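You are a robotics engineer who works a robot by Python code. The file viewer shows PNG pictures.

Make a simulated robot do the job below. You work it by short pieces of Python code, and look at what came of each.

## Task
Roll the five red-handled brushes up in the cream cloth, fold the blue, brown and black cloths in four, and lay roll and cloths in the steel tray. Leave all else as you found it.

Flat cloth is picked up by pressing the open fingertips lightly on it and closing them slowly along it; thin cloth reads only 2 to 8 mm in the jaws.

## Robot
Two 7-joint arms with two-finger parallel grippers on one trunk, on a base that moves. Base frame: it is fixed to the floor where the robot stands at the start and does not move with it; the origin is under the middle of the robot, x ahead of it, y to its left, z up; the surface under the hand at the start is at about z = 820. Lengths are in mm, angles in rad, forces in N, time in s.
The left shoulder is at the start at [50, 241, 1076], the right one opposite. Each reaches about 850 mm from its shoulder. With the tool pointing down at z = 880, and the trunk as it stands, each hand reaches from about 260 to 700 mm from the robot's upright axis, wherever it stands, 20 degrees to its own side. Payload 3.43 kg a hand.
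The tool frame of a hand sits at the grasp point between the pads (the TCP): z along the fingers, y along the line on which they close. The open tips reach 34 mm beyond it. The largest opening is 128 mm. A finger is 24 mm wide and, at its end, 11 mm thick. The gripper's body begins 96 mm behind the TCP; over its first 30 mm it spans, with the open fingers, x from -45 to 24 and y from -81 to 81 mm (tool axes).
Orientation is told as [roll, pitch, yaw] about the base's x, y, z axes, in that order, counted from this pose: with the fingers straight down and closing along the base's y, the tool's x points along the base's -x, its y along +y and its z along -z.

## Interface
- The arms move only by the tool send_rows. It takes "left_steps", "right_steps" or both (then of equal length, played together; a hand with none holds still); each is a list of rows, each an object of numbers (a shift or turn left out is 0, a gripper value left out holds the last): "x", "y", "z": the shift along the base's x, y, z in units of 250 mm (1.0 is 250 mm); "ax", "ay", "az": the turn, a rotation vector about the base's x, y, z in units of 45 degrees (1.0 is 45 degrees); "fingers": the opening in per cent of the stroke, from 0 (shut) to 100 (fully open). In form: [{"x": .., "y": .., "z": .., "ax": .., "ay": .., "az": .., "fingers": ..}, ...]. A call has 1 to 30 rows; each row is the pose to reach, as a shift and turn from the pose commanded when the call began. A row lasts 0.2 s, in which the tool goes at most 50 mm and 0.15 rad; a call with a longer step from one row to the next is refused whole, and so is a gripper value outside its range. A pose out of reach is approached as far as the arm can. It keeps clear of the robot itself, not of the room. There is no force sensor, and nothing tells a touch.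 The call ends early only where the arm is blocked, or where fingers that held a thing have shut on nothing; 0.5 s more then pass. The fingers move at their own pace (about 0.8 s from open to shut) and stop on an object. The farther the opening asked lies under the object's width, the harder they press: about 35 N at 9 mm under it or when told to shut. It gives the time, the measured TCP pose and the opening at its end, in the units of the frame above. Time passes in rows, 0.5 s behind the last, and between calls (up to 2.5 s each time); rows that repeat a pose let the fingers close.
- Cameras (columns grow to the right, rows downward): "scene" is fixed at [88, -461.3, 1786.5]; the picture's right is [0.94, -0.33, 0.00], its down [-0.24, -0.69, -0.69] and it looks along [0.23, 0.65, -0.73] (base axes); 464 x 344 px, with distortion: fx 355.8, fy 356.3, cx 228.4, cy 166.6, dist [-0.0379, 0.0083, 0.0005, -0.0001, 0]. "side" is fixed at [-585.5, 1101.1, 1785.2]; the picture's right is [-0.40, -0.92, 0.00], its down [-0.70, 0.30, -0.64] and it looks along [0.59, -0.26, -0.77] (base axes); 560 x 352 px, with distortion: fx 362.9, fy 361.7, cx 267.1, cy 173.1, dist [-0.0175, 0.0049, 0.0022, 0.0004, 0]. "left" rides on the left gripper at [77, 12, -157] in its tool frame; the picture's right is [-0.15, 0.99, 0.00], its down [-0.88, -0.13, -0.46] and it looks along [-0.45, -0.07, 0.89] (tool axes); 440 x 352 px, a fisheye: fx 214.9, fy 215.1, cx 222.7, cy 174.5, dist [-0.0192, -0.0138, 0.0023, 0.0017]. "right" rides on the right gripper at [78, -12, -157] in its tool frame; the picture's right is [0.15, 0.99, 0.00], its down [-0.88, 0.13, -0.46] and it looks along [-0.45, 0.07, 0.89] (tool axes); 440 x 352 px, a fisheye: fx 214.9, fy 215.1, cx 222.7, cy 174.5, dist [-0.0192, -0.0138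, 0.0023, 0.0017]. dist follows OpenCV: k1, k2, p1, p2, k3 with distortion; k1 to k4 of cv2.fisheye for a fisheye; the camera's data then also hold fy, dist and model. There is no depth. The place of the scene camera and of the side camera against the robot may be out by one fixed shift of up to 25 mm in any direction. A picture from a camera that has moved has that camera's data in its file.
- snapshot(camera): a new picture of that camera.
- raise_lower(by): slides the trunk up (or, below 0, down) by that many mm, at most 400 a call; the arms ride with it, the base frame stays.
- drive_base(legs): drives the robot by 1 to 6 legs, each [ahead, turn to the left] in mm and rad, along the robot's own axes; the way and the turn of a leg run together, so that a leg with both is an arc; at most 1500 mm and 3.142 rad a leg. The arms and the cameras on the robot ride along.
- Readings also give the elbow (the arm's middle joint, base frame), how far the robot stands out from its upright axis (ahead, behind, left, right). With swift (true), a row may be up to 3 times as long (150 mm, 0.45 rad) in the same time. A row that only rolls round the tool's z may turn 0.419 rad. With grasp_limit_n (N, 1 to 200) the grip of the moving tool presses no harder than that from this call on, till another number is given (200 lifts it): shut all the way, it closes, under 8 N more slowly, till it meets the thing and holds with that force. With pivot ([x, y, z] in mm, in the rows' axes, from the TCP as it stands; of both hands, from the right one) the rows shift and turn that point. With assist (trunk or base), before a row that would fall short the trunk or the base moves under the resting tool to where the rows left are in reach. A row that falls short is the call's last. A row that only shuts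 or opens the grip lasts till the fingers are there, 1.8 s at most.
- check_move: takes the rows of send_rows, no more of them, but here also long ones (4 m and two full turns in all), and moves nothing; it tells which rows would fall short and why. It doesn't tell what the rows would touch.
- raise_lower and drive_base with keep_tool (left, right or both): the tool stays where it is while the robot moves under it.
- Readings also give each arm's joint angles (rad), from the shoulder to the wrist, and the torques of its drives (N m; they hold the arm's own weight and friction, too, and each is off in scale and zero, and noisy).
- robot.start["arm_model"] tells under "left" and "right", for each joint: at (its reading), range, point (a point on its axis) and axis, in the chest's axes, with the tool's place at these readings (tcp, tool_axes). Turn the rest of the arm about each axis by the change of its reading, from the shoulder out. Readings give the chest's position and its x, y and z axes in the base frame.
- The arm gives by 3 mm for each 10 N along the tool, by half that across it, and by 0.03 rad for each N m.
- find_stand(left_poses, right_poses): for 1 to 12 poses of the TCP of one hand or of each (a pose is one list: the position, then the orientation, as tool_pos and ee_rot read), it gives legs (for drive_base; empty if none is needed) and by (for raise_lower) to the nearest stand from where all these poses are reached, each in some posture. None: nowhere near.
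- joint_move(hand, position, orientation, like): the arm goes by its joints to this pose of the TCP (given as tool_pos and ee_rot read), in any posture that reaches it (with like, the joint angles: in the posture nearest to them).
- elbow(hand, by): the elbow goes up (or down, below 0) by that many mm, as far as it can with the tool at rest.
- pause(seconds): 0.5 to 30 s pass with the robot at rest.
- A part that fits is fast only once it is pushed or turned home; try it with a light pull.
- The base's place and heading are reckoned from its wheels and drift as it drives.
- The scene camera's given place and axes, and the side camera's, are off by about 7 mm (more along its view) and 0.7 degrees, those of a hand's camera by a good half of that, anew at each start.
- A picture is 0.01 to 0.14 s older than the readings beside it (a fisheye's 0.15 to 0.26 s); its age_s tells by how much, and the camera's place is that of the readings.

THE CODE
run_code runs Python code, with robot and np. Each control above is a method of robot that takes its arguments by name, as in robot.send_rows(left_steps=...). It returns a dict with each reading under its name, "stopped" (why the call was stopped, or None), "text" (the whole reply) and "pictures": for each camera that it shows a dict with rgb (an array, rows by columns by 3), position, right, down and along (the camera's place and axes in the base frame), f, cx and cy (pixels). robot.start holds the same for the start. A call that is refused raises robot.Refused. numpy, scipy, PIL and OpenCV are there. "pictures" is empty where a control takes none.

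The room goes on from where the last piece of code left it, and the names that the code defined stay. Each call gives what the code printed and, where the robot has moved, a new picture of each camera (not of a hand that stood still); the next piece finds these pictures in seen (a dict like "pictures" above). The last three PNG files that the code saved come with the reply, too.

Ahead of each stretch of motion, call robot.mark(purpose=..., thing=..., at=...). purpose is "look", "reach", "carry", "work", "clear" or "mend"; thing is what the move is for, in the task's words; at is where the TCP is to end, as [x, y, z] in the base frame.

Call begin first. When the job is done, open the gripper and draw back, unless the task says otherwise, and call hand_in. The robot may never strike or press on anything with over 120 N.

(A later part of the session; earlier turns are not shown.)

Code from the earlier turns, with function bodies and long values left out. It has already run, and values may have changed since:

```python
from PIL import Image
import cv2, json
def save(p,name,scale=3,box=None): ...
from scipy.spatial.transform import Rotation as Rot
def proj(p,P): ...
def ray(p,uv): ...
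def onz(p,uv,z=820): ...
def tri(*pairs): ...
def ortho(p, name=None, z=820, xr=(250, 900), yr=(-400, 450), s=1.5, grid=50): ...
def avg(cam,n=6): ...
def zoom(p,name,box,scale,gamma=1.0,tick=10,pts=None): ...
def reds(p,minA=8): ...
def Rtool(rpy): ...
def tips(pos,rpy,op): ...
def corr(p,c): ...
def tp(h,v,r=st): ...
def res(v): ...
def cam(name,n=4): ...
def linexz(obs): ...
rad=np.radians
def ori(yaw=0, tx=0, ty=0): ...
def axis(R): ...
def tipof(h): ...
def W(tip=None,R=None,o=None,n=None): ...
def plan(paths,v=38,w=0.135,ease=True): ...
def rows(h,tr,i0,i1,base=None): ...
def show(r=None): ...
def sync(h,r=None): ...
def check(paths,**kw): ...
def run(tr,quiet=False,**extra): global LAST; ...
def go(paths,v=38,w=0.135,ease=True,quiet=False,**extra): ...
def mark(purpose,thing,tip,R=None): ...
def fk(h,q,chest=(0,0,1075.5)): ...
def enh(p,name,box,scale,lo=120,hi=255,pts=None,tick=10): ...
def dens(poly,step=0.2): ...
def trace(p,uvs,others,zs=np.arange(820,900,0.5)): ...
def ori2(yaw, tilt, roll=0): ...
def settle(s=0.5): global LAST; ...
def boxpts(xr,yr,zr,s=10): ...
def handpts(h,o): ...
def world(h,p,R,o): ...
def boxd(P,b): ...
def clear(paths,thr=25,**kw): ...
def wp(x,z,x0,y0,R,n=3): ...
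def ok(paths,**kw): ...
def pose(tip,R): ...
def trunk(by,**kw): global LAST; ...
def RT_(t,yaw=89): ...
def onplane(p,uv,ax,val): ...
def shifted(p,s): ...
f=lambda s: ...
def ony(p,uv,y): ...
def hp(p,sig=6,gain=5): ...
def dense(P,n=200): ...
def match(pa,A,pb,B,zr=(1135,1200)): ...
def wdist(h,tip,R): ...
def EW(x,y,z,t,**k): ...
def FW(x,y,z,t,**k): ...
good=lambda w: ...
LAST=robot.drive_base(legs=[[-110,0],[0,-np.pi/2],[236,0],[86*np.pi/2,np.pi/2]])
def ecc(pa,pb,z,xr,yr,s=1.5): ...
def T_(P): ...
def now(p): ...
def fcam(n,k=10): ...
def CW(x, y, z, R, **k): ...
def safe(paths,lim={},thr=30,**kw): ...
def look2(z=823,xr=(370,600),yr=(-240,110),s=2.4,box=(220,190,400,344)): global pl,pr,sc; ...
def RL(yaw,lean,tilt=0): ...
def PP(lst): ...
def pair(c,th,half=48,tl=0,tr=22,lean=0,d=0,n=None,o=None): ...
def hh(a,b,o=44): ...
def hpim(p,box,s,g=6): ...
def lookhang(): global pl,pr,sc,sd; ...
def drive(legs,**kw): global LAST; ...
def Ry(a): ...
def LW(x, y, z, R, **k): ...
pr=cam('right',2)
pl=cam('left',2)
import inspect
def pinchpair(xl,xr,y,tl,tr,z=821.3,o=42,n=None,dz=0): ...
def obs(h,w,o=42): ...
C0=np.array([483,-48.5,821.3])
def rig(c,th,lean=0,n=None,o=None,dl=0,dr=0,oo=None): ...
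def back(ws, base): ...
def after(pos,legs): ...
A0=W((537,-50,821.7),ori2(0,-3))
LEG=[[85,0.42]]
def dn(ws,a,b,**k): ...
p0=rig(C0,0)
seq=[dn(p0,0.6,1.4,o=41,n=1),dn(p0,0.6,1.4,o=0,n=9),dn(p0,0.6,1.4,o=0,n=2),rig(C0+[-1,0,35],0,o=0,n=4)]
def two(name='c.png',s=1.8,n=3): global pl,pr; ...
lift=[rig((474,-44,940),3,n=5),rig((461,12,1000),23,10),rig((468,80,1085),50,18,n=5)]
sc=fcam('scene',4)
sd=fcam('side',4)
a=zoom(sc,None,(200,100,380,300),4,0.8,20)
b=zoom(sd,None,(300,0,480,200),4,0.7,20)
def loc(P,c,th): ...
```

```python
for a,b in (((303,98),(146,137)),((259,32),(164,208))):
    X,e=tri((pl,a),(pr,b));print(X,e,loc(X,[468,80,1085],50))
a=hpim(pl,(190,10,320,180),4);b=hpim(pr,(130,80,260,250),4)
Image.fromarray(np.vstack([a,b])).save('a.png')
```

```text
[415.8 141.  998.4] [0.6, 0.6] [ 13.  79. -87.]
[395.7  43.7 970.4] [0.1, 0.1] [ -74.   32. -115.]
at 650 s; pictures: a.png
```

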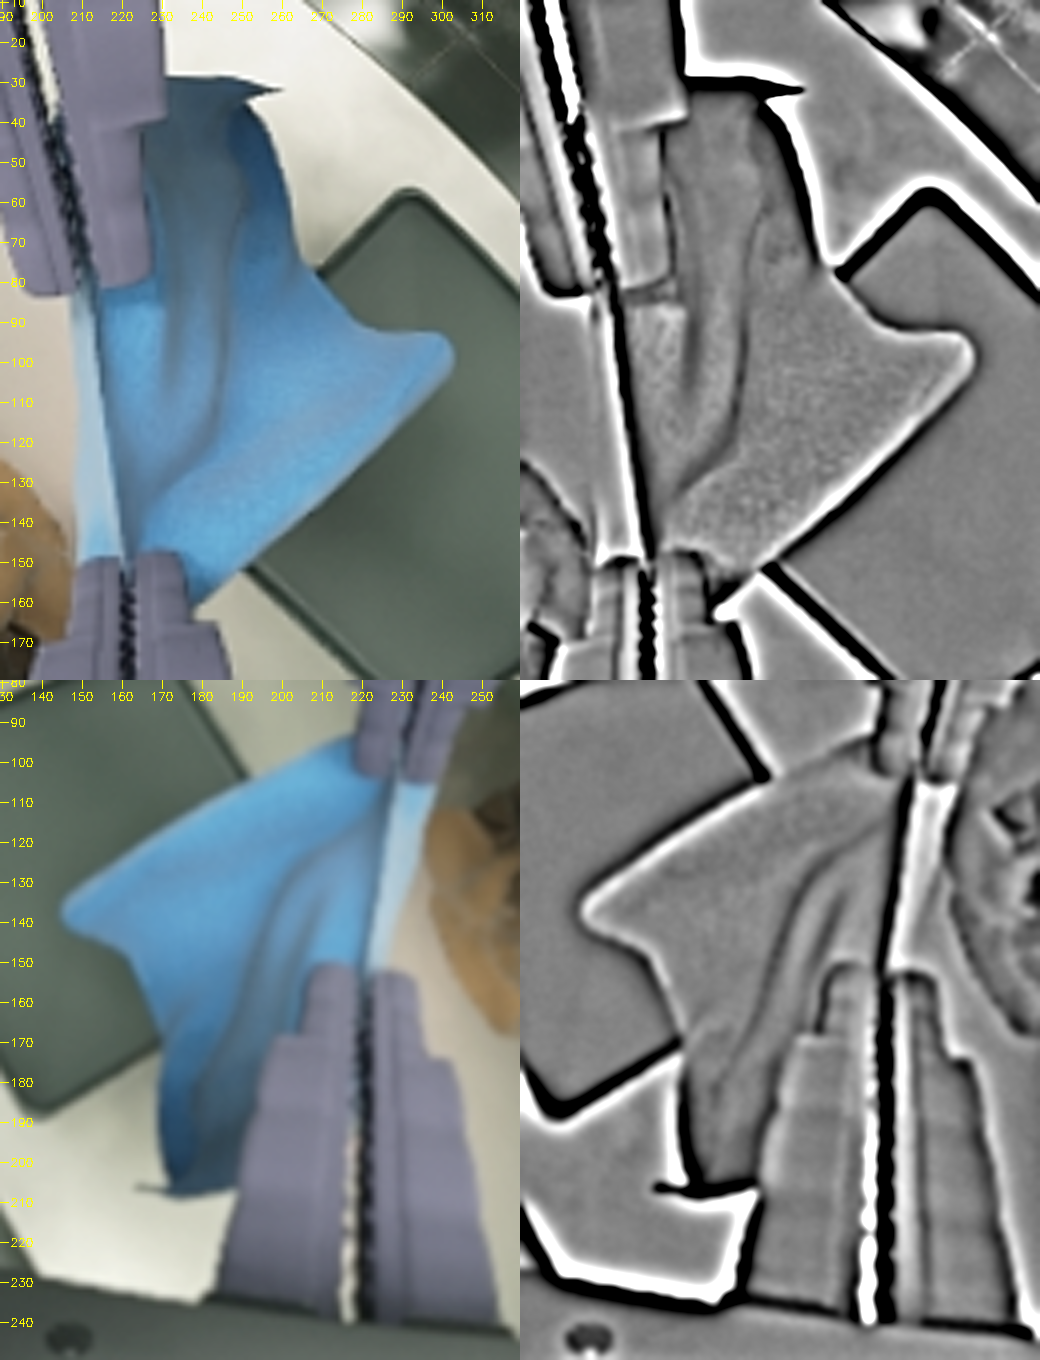

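```python
up=[rig((488,130,1230),66,30),rig((530,150,1340),66,46),rig((600,152,1352),66,56,n=3)]
mark('carry','blue cloth',up[-1][0]['tip'],up[-1][0]['R'])
safe(PP(up),thr=40)
go(PP(up))
print(LAST['stands out'])
two()
sc=fcam('scene',3);sd=fcam('side',3)
a=zoom(sc,None,(220,0,400,200),4,0.8,20);b=zoom(sd,None,(300,0,480,200),4,0.7,20)
Image.fromarray(np.hstack([a,b])).save('a.png')
```

```text
clearance {'hands': (27.8, 6)} of 13
13 rows: right hand would fall short: row 8, 9, 10 (row 8: the arm would meet the robot's body; short by 37.0 mm and 0.07 rad; another posture of the arm reaches the last pose; with assist the robot looks for a place from which the rows are in reach)
Traceback (most recent call last):
  File "code221", line 3, in <module>
    safe(PP(up),thr=40)
    ~~~~^^^^^^^^^^^^^^^
  File "code147", line 14, in safe
    ok(paths,**kw)
    ~~^^^^^^^^^^^^
  File "code53", line 3, in ok
    r=check(paths,**kw);assert r.get('every row is in reach') is not None or 'every row is in reach' in r['text']
                               ^^^^^^^^^^^^^^^^^^^^^^^^^^^^^^^^^^^^^^^^^^^^^^^^^^^^^^^^^^^^^^^^^^^^^^^^^^^^^^^^^^
AssertionError
at 650 s; pictures: scene, side
```

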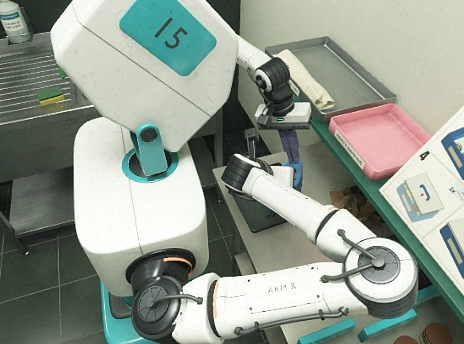

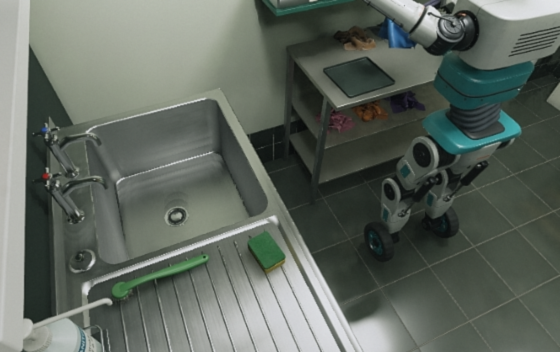

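```python
up=[rig((496,130,1230),66,29),rig((550,150,1335),66,43),rig((622,152,1352),66,55,n=3)]
mark('carry','blue cloth',up[-1][0]['tip'],up[-1][0]['R'])
safe(PP(up),thr=40)
go(PP(up))
print(LAST['stands out'])
two()
sc=fcam('scene',3);sd=fcam('side',3)
a=zoom(sc,None,(220,0,400,200),4,0.8,20);b=zoom(sd,None,(300,0,480,200),4,0.7,20)
Image.fromarray(np.hstack([a,b])).save('a.png')
```

```text
clearance {'hands': (27.8, 6)} of 13
13 rows: every row is in reach
left tip [ 643.6  201.  1353.8] err [-0.9 -0.2  0.3] [ 0.1 -0.1  0.1] open 2.0 elb [275.0, 484.0, 1361.0] q [ 2.29  0.92 -1.57  1.71 -1.54  1.24 -1.03] tau [11.8 -2.6  5.9 -3.2 -0.8 -0.7  0.1]
right tip [ 601.9  126.9 1356.5] err [-0.9  0.2  0.6] [ 0.3 -0.1  0.3] open 2.8 elb [331.0, -266.0, 1424.0] q [ 2.26  0.16 -1.53  1.61 -1.9   1.15  0.09] tau [11.8  3.8  5.3 -3.9 -0.8 -0.   0. ]
t 653.0 chest [54.0, 16.6, 1225.7] stopped None
[590.0, 280.0, 540.0, 320.0]
at 655 s; pictures: scene, right, left, side, c.png, a.png
```

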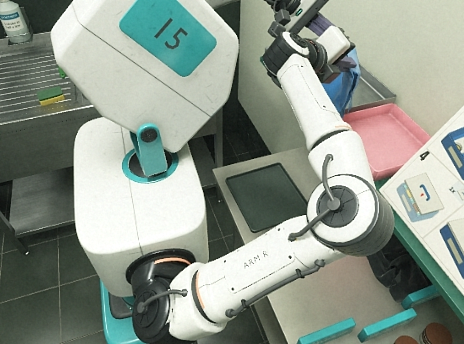

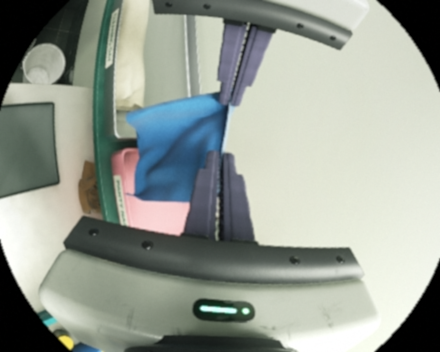

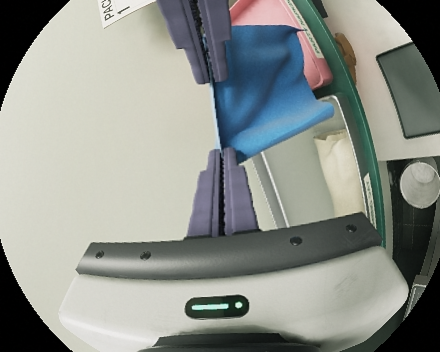

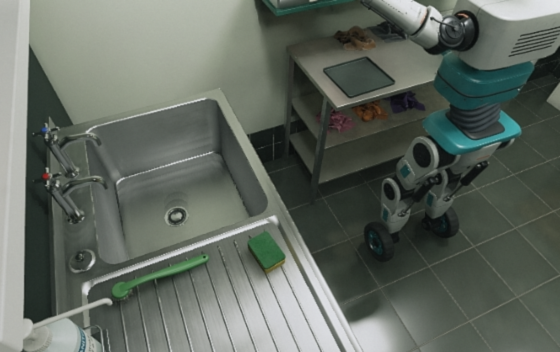

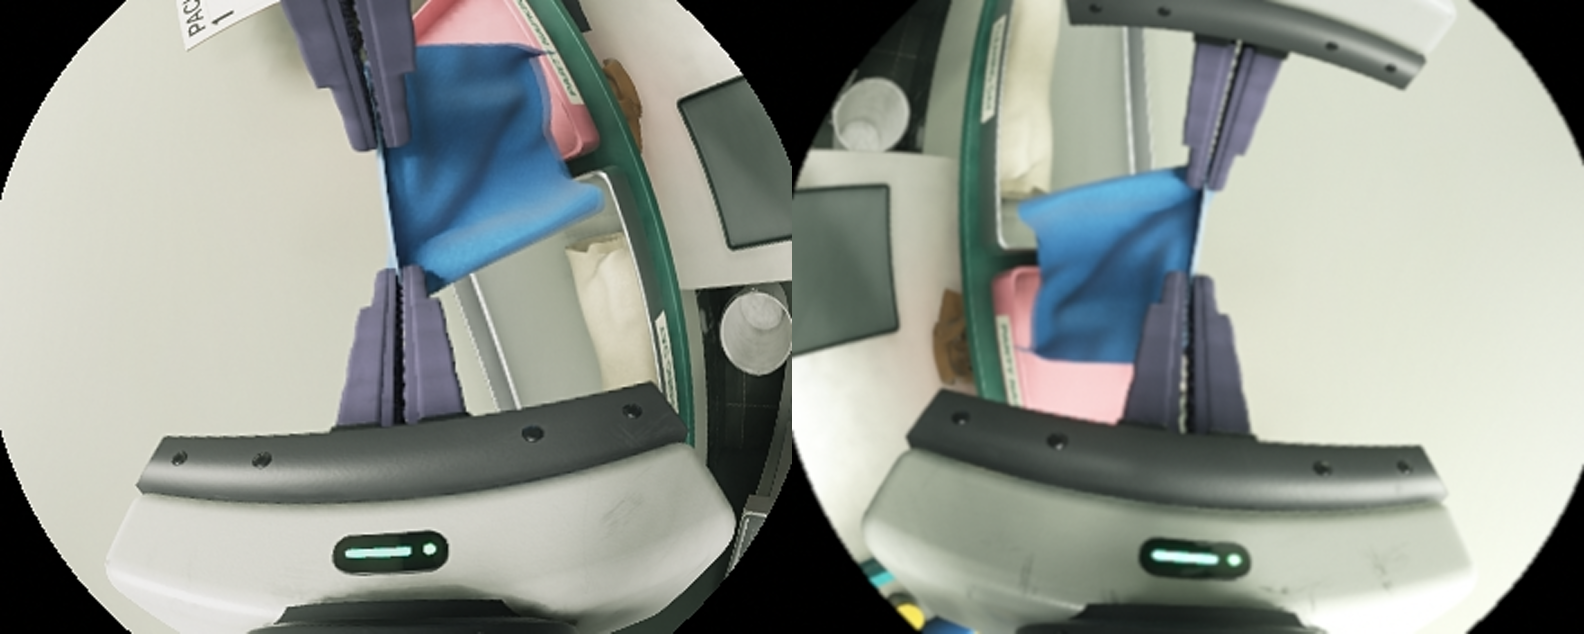

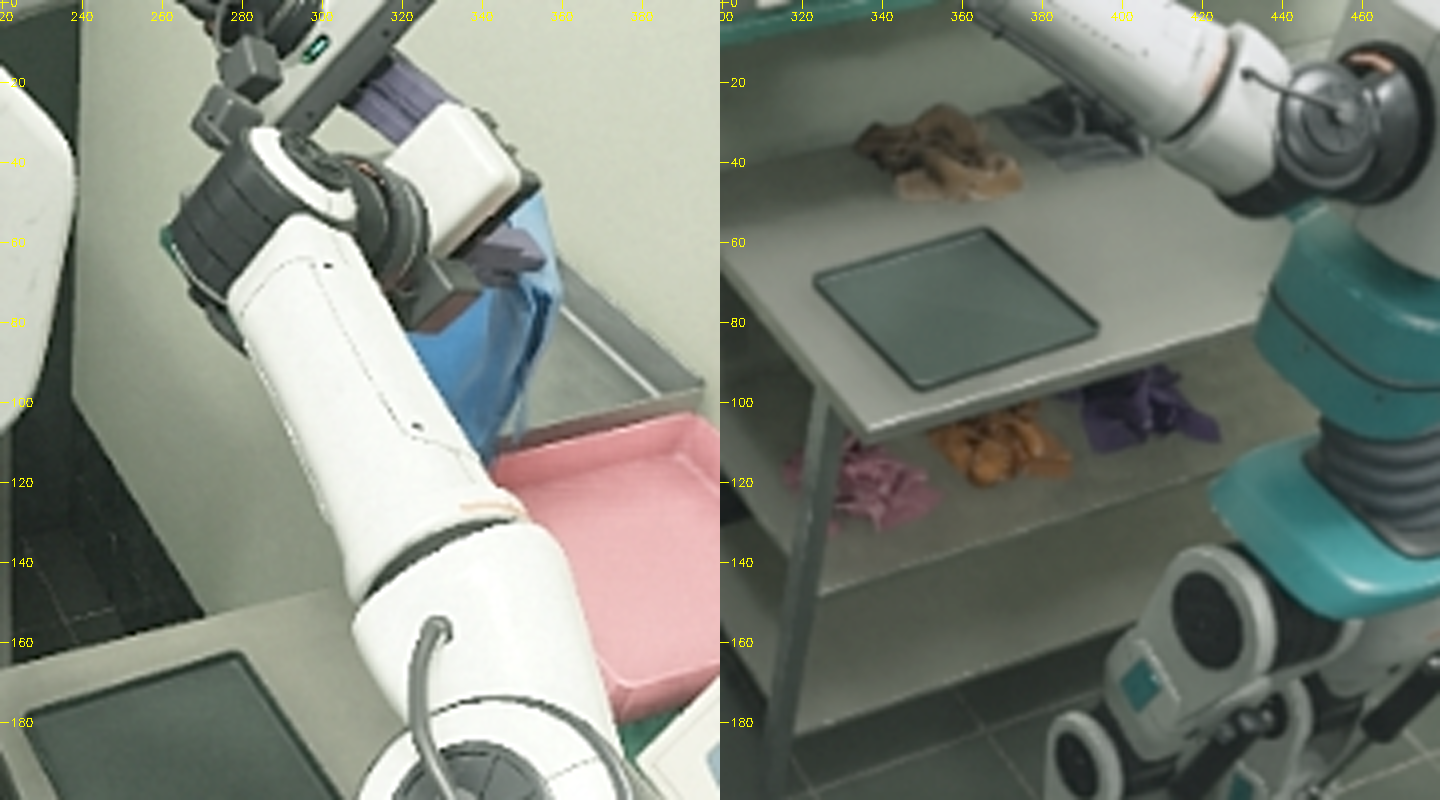

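```python
for a,b in (((333,108),(126,116)),((306,29),(123,192))):
    X,e=tri((pl,a),(pr,b));print(X,e,loc(X,[622,152,1352],66))
REF=dict(l=pl,r=pr,base=np.array(LAST['robot x, y, heading']))
bs=after(LAST['robot x, y, heading'],LEG)
b0=np.array(LAST['robot x, y, heading']);Rz=Rot.from_euler('z',bs[2]-b0[2])
at=Rz.apply(np.array(LAST['left_tool_pos'])-[b0[0],b0[1],0])+[bs[0],bs[1],0];print(at)
robot.mark(purpose='carry',thing='blue cloth',at=[float(x) for x in at])
drive(LEG)
show()
two()
sc=fcam('scene',3)
zoom(sc,'a.png',(200,0,440,200),4,0.8,20)
```

```text
[ 569.5  190.9 1256.2] [0.2, 0.2] [ 14.  64. -96.]
[ 565.2  102.3 1243.6] [0.9, 0.9] [ -69.   32. -108.]
[ 574.21194505  439.31019191 1373.2       ]
None [136.6, 31.6, 0.391] [134.3, 30.8, 1225.7]
left tip [ 594.4  442.5 1354.1] err [0. 0. 0.] [0. 0. 0.] open 2.0 elb [142.0, 548.0, 1361.0] q [ 2.29  0.92 -1.57  1.71 -1.54  1.24 -1.03] tau [11.2 -3.3  5.5 -3.2 -0.8 -0.7  0.2]
right tip [ 587.4  358.1 1355.8] err [0. 0. 0.] [0. 0. 0.] open 2.8 elb [504.0, -111.0, 1424.0] q [ 2.26  0.16 -1.53  1.61 -1.91  1.15  0.09] tau [12.1  3.5  5.5 -4.1 -0.7  0.  -0. ]
t 657.2 chest [134.3, 30.8, 1225.7] stopped None
at 659 s; pictures: scene, right, left, side, c.png, a.png
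```

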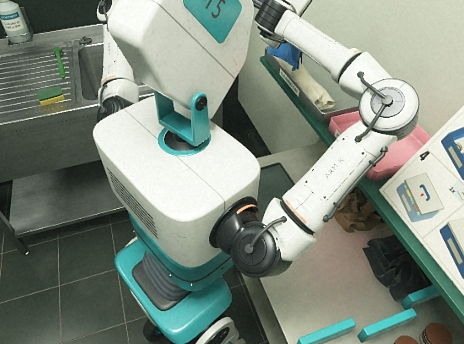

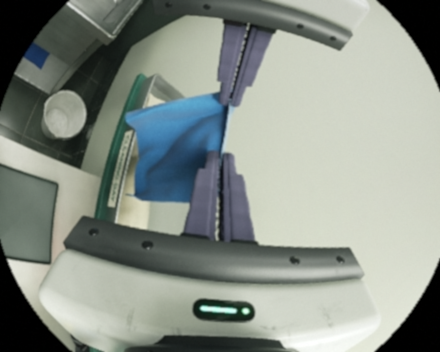

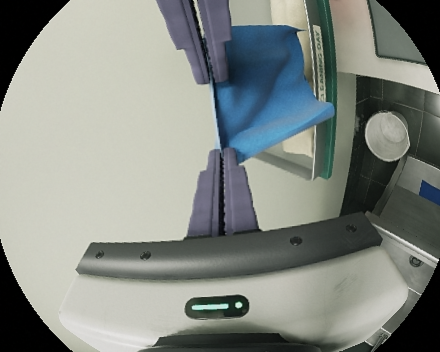

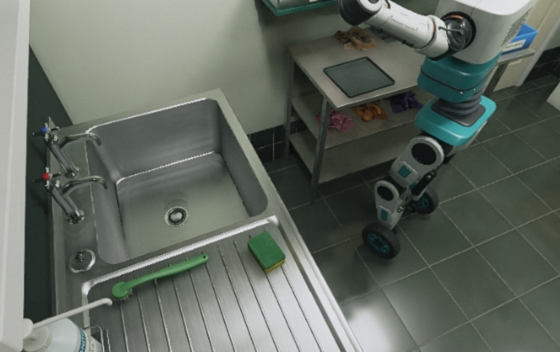

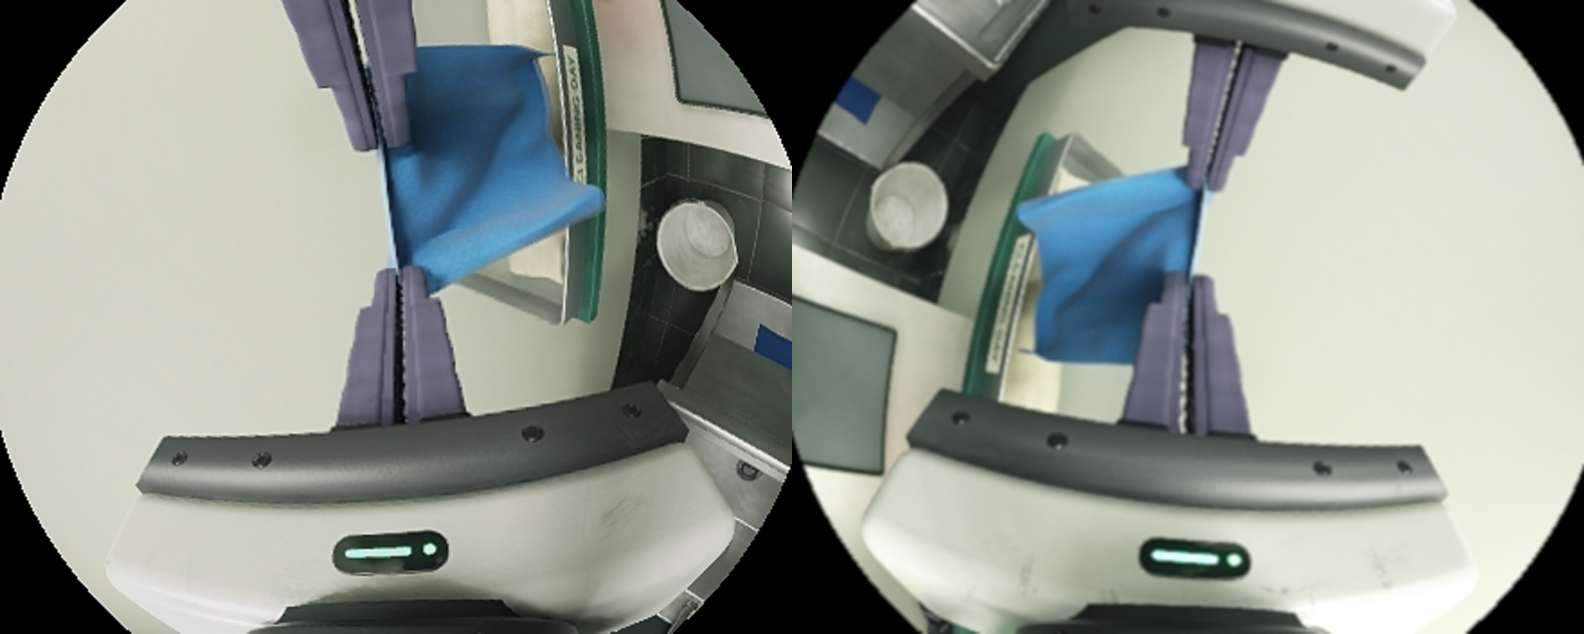

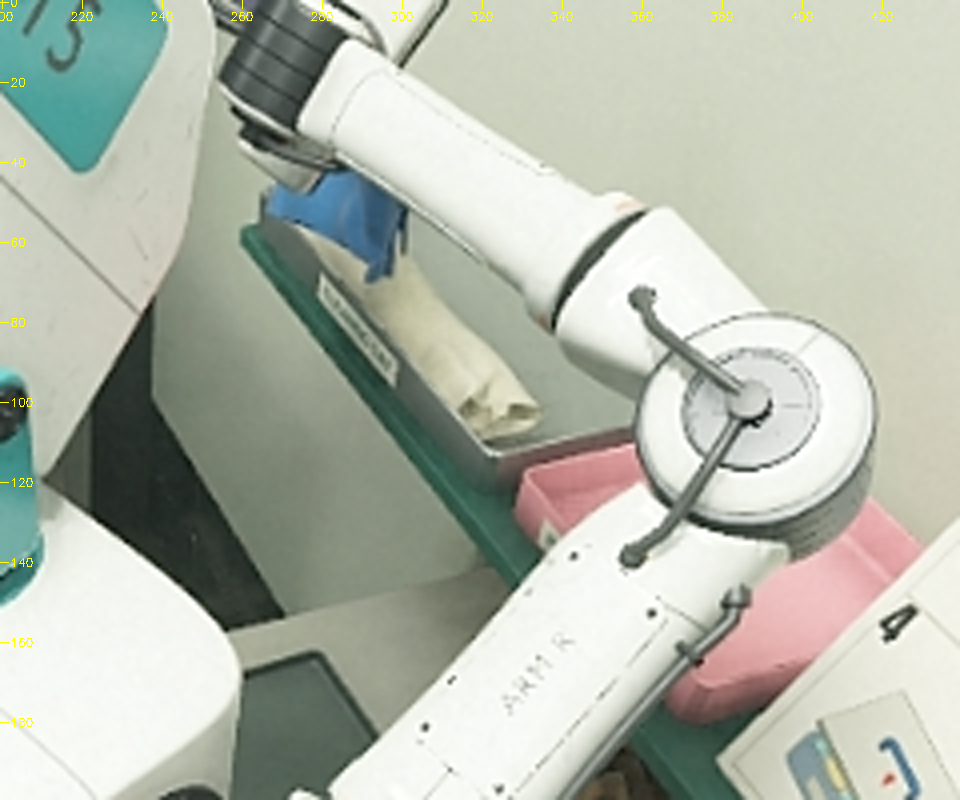

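```python
a=np.hstack([ortho(p,None,838,(400,640),(150,420),1.4,50) for p in (REF['l'],REF['r'],pl,pr)])
b=np.hstack([ortho(p,None,1160,(560,760),(320,590),1.4,50) for p in (sc,REF['r'],pl,pr)])
Image.fromarray(np.vstack([a,b])).save('a.png')
```

```text
at 659 s; pictures: a.png
```

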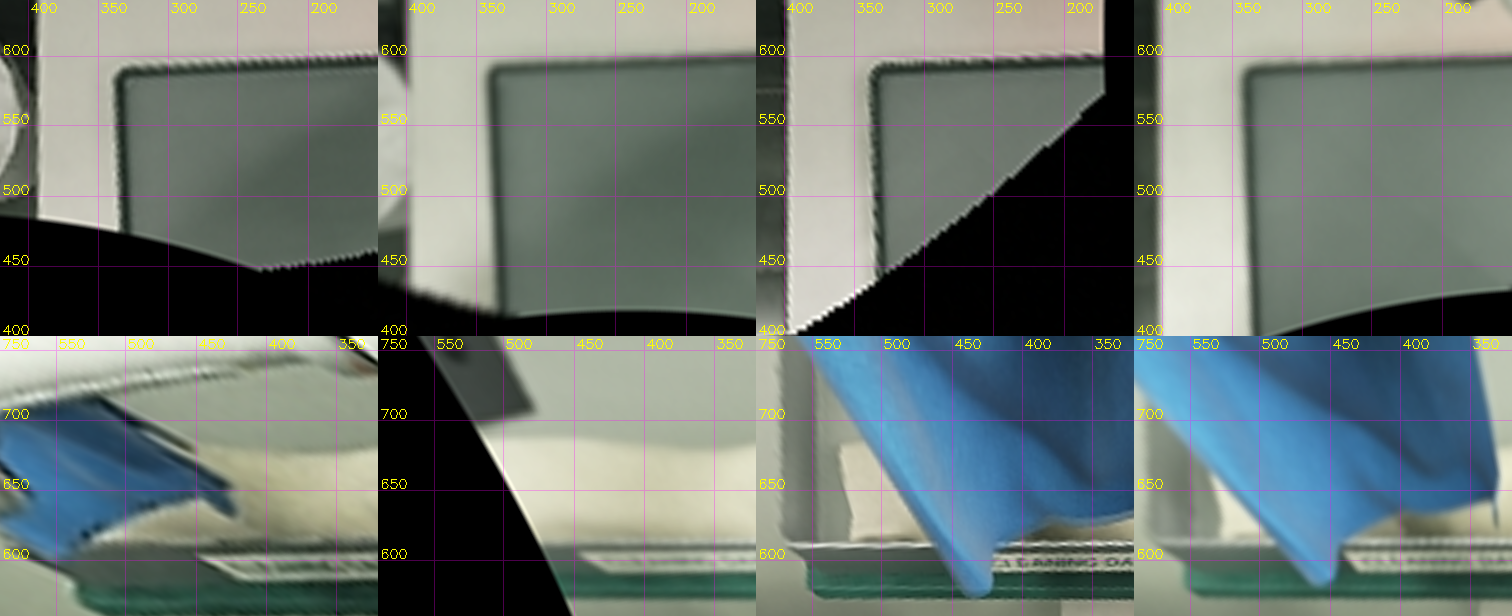

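```python
yc=432
m1=[rig((715,420,1342),90,70),rig((808,yc,1296),90,82,n=5)]
lay=[rig((820,yc,1262),90,78),rig((775,yc,1232),90,58),rig((740,yc,1200),90,42),rig((716,yc,1178),90,32)]
clear(PP(m1+lay),thr=30);check(PP(m1+lay))
mark('carry','blue cloth',m1[-1][0]['tip'],m1[-1][0]['R'])
safe(PP(m1),thr=40)
go(PP(m1));settle(0.8)
two()
sc=fcam('scene',3)
zoom(sc,'a.png',(240,0,420,140),6,0.8,20)
```

```text
clearance {'hands': (28.2, 0), 'left-shelf': (27.8, 19), 'left-wall': (22.2, 11), 'left-floor': (27.8, 19), 'left-roll': (20.6, 19), 'right-shelf': (26.6, 19), 'right-wall': (22.9, 11), 'right-tf': (14.0, 18), 'right-floor': (26.6, 19), 'right-roll': (11.6, 18)} of 20
20 rows: every row is in reach
clearance {'hands': (28.2, 0), 'left-wall': (35.0, 9), 'right-wall': (35.6, 9)} of 10
10 rows: every row is in reach
left tip [ 808.3  485.7 1297.5] err [ 0.5 -0.2  0. ] [ 0.1  0.2 -0.1] open 2.0 elb [251.0, 531.0, 1285.0] q [ 1.81  0.67 -1.6   1.32 -2.24  0.44 -0.76] tau [18.3  0.3  6.9 -1.6 -0.3 -0.5  0.1]
right tip [ 800.   401.7 1295.7] err [ 0.2  0.6 -0.2] [-0.1  0.3  0.3] open 2.6 elb [547.0, -76.0, 1333.0] q [ 1.94  0.11 -1.81  1.22 -2.63  0.7   0.05] tau [17.4  2.5  5.8 -2.9 -0.5  0.2 -0. ]
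t 661.3 chest [134.4, 30.9, 1226.2] stopped None
at 663 s; pictures: scene, right, left, side, c.png, a.png
```

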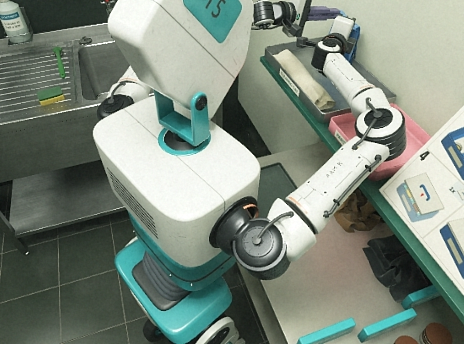

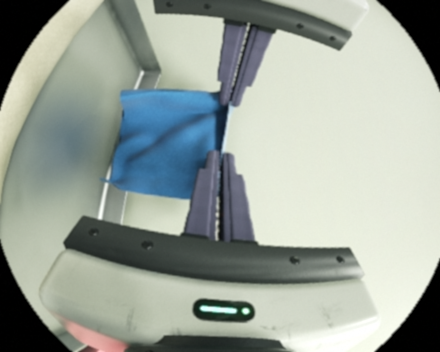

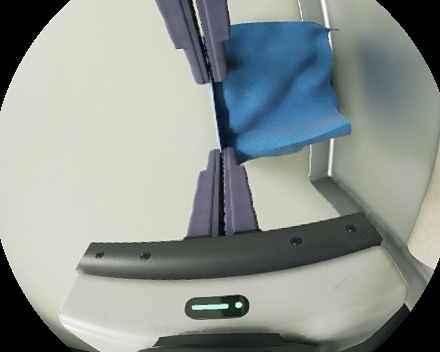

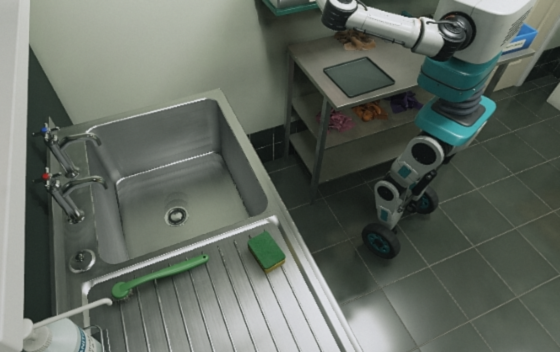

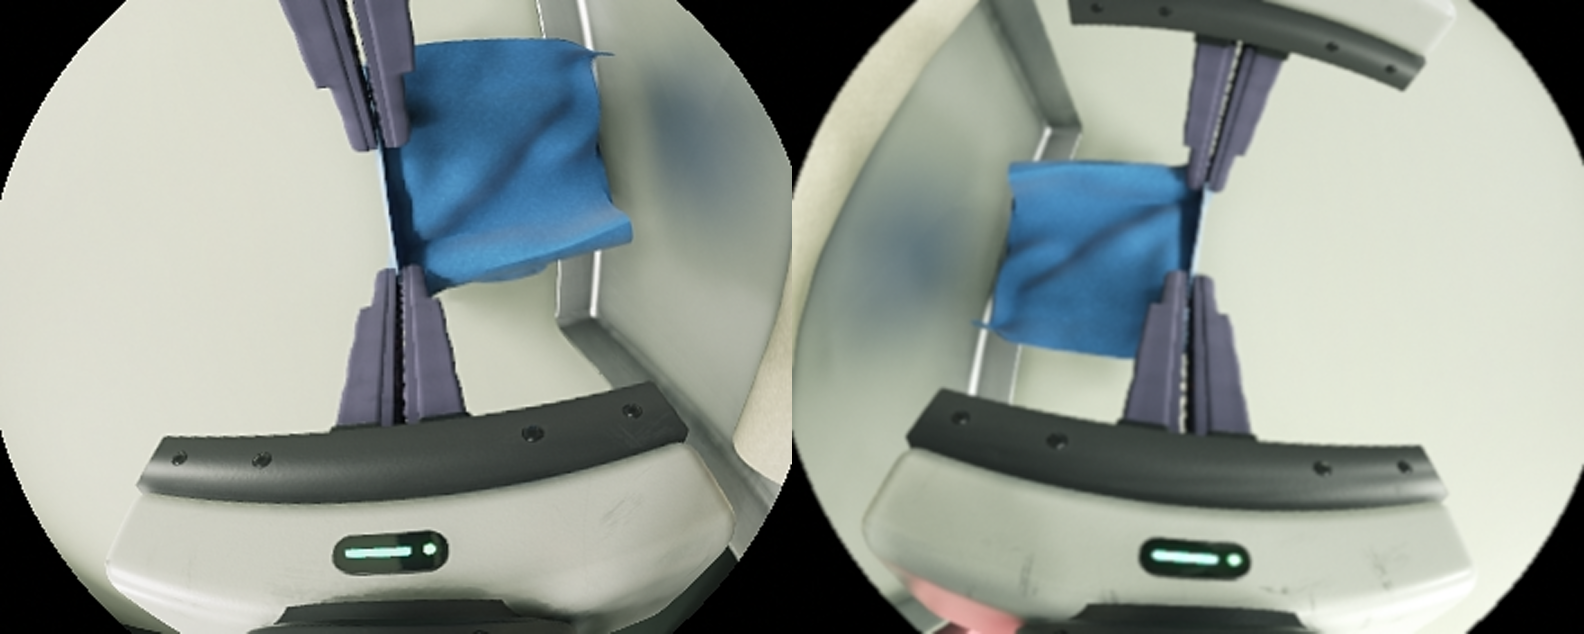

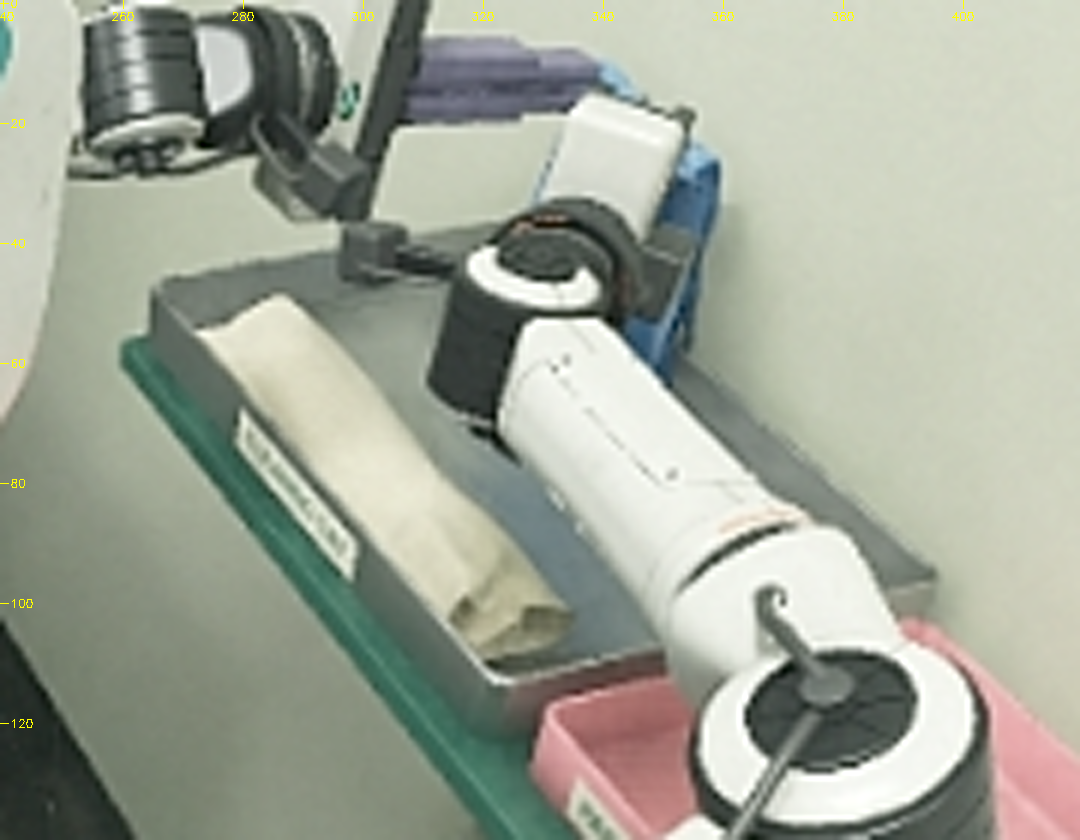

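```python
for nm,a,b in (('fold',(351,128),(122,94)),('hem',(340,30),(100,180)),('rimcorner',(310,178),(161,71)),('floorcorner',(331,177),(141,72)),('mid',(335,95),(121,122))):
    X,e=tri((pl,a),(pr,b));print(nm,X,e,loc(X,[808,yc,1296],90))
a=hpim(pl,(200,0,370,190),4);b=hpim(pr,(80,50,250,220),4)
Image.fromarray(np.vstack([a,b])).save('a.png')
```

```text
fold [ 761.   455.1 1188.3] [2.3, 2.3] [  23.   47. -108.]
hem [ 787.2  367.4 1175.2] [2.1, 2.1] [ -65.   21. -121.]
rimcorner [ 818.   537.7 1194.6] [1.2, 1.2] [ 106.  -10. -101.]
floorcorner [ 842.   561.7 1143.9] [2.3, 2.3] [ 130.  -34. -152.]
mid [ 781.9  430.8 1188.3] [0.4, 0.4] [  -1.   26. -108.]
at 663 s; pictures: a.png
```

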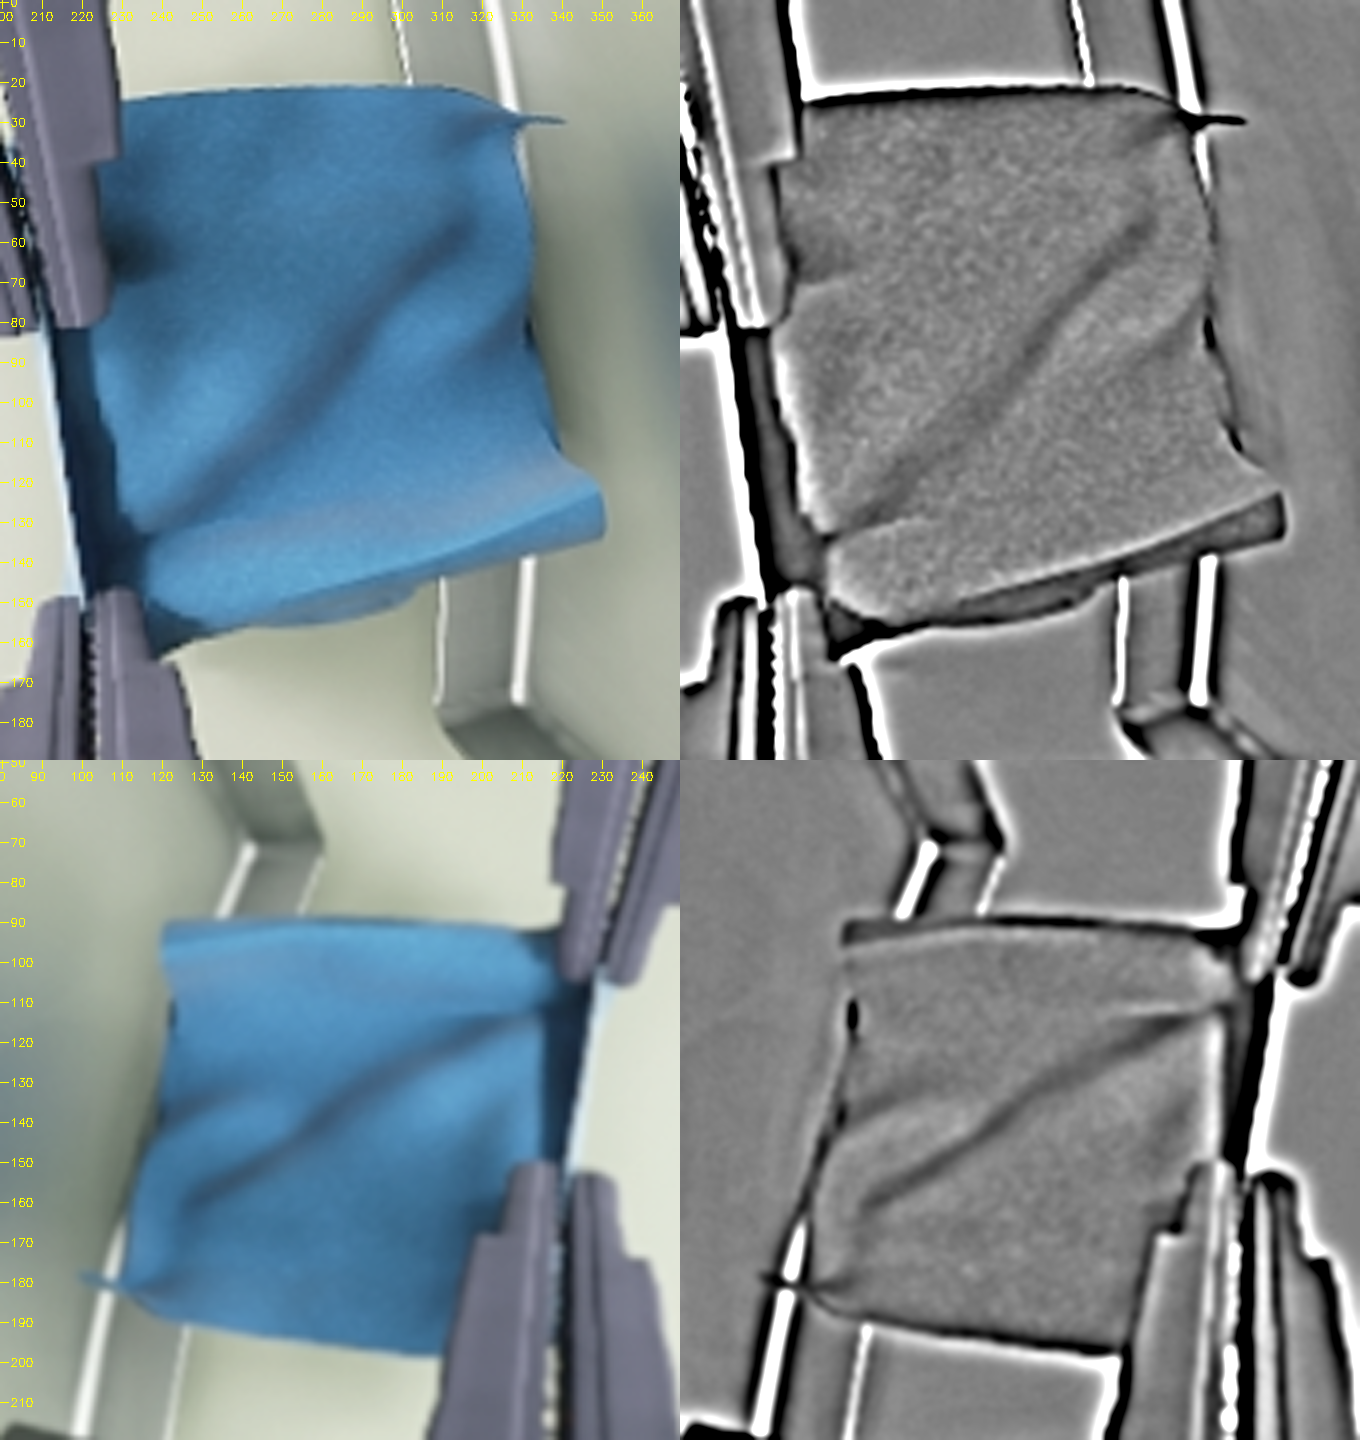

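```python
yc=436
l1=[rig((825,yc,1275),90,80,n=2),rig((824,yc,1252),90,74,n=3),rig((780,yc,1250),90,66,n=4),rig((738,yc,1246),90,56,n=5)]
mark('carry','blue cloth',(712,yc+54,1176),rig((712,yc,1176),90,32)[0]['R'])
safe(PP(l1),thr=40)
go(PP(l1))
two()
sc=fcam('scene',3)
zoom(sc,'a.png',(240,0,420,140),6,0.8,20)
```

```text
clearance {'hands': (28.4, 12), 'left-wall': (17.3, 3), 'left-tl': (38.4, 3), 'left-roll': (23.7, 3), 'right-wall': (18.1, 3), 'right-tf': (39.9, 13), 'right-roll': (18.7, 8)} of 14
14 rows: every row is in reach
left tip [ 738.6  489.5 1247.7] err [ 0.  -0.5  0.1] [-0.2 -0.2  0.1] open 2.0 elb [228.0, 531.0, 1328.0] q [ 2.01  0.7  -1.71  1.35 -1.63  0.86 -1.19] tau [16.2 -1.6  6.4 -2.6 -0.5 -0.8  0.1]
right tip [ 730.9  405.5 1250.2] err [0.3 0.4 0.5] [-0.1 -0.1  0.4] open 2.6 elb [541.0, -75.0, 1348.0] q [ 1.99  0.1  -1.72  1.29 -2.09  0.83 -0.04] tau [15.7  2.2  6.  -3.1 -0.6 -0.3  0.1]
t 665.8 chest [134.5, 30.9, 1225.3] stopped None
at 666 s; pictures: scene, right, left, side, c.png, a.png
```

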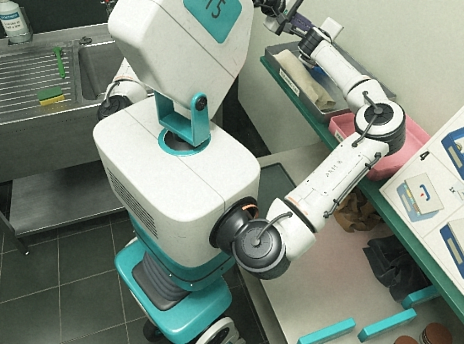

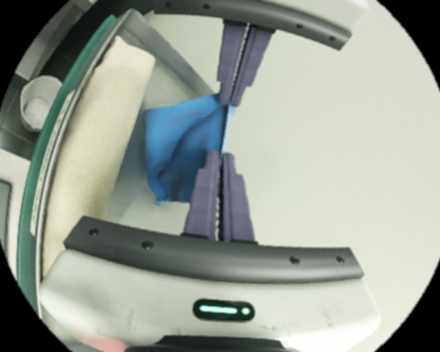

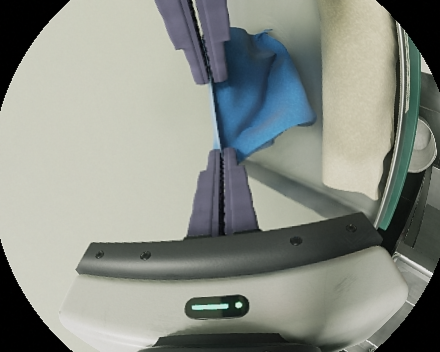

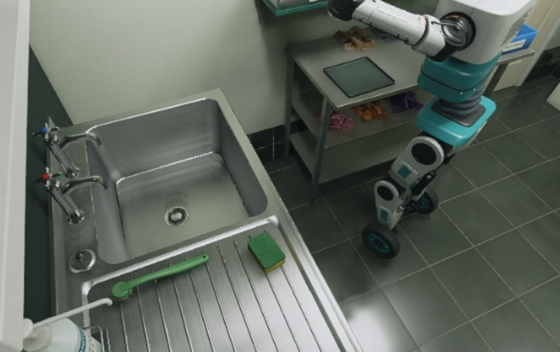

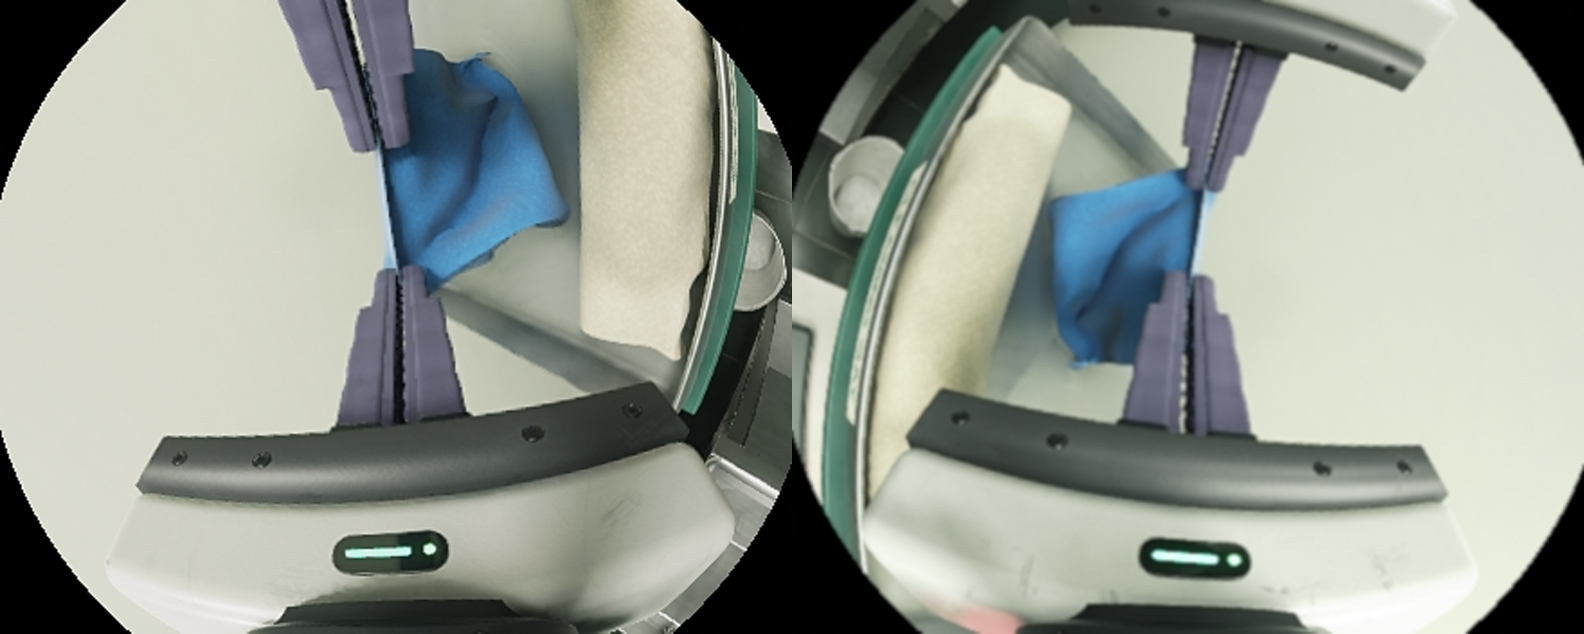

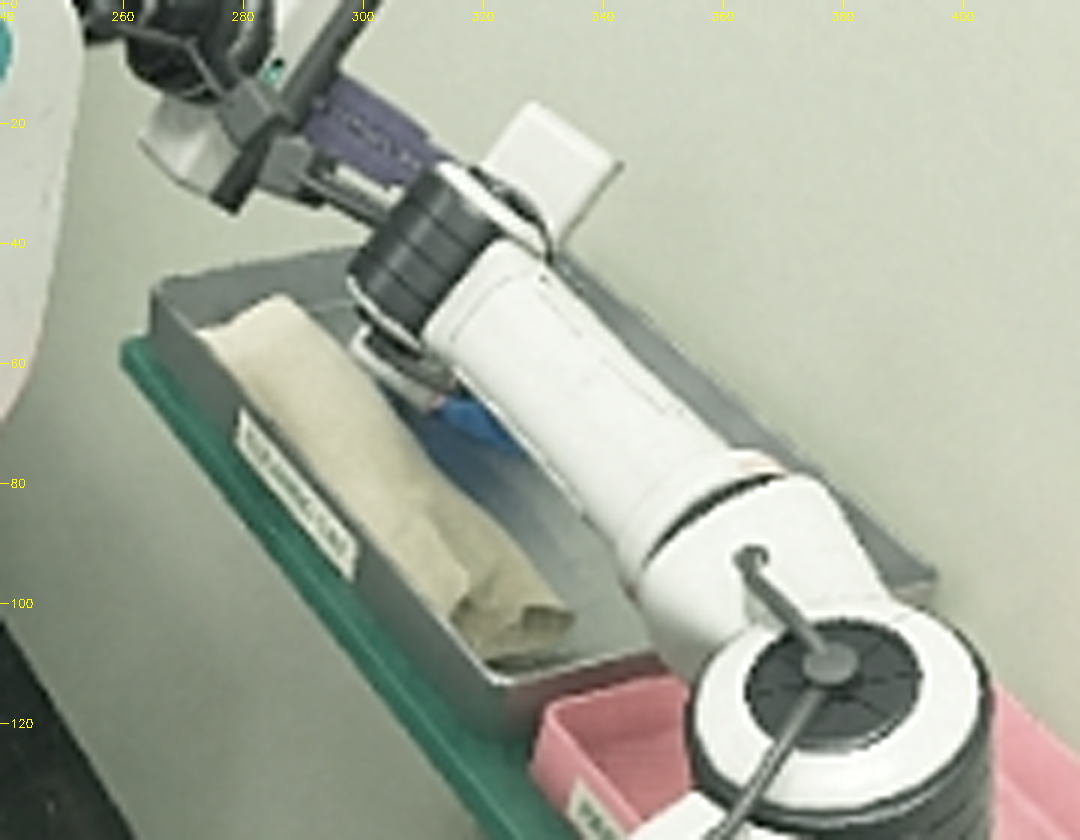

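```python
for nm,a,b in (('fold',(315,121),(146,113)),('hem',(271,30),(156,203)),('mid',(287,50),(147,183))):
    X,e=tri((pl,a),(pr,b));print(nm,X,e,onz(pl,a,1146).round(),onz(pr,b,1146).round())
print(onz(pl,(273,146),1146).round())
a=hpim(pl,(200,0,370,190),4);b=hpim(pr,(100,50,270,220),4)
Image.fromarray(np.vstack([a,b])).save('a.png')
```

```text
fold [ 698.5  465.8 1154.2] [2.5, 2.5] [ 701.  469. 1146.] [ 707.  471. 1146.]
hem [ 750.4  364.5 1152.3] [1.9, 1.9] [ 754.  364. 1146.] [ 759.  365. 1146.]
mid [ 746.2  389.5 1132.8] [1.6, 1.6] [ 734.  390. 1146.] [ 737.  386. 1146.]
[ 769.  518. 1146.]
at 666 s; pictures: a.png
```

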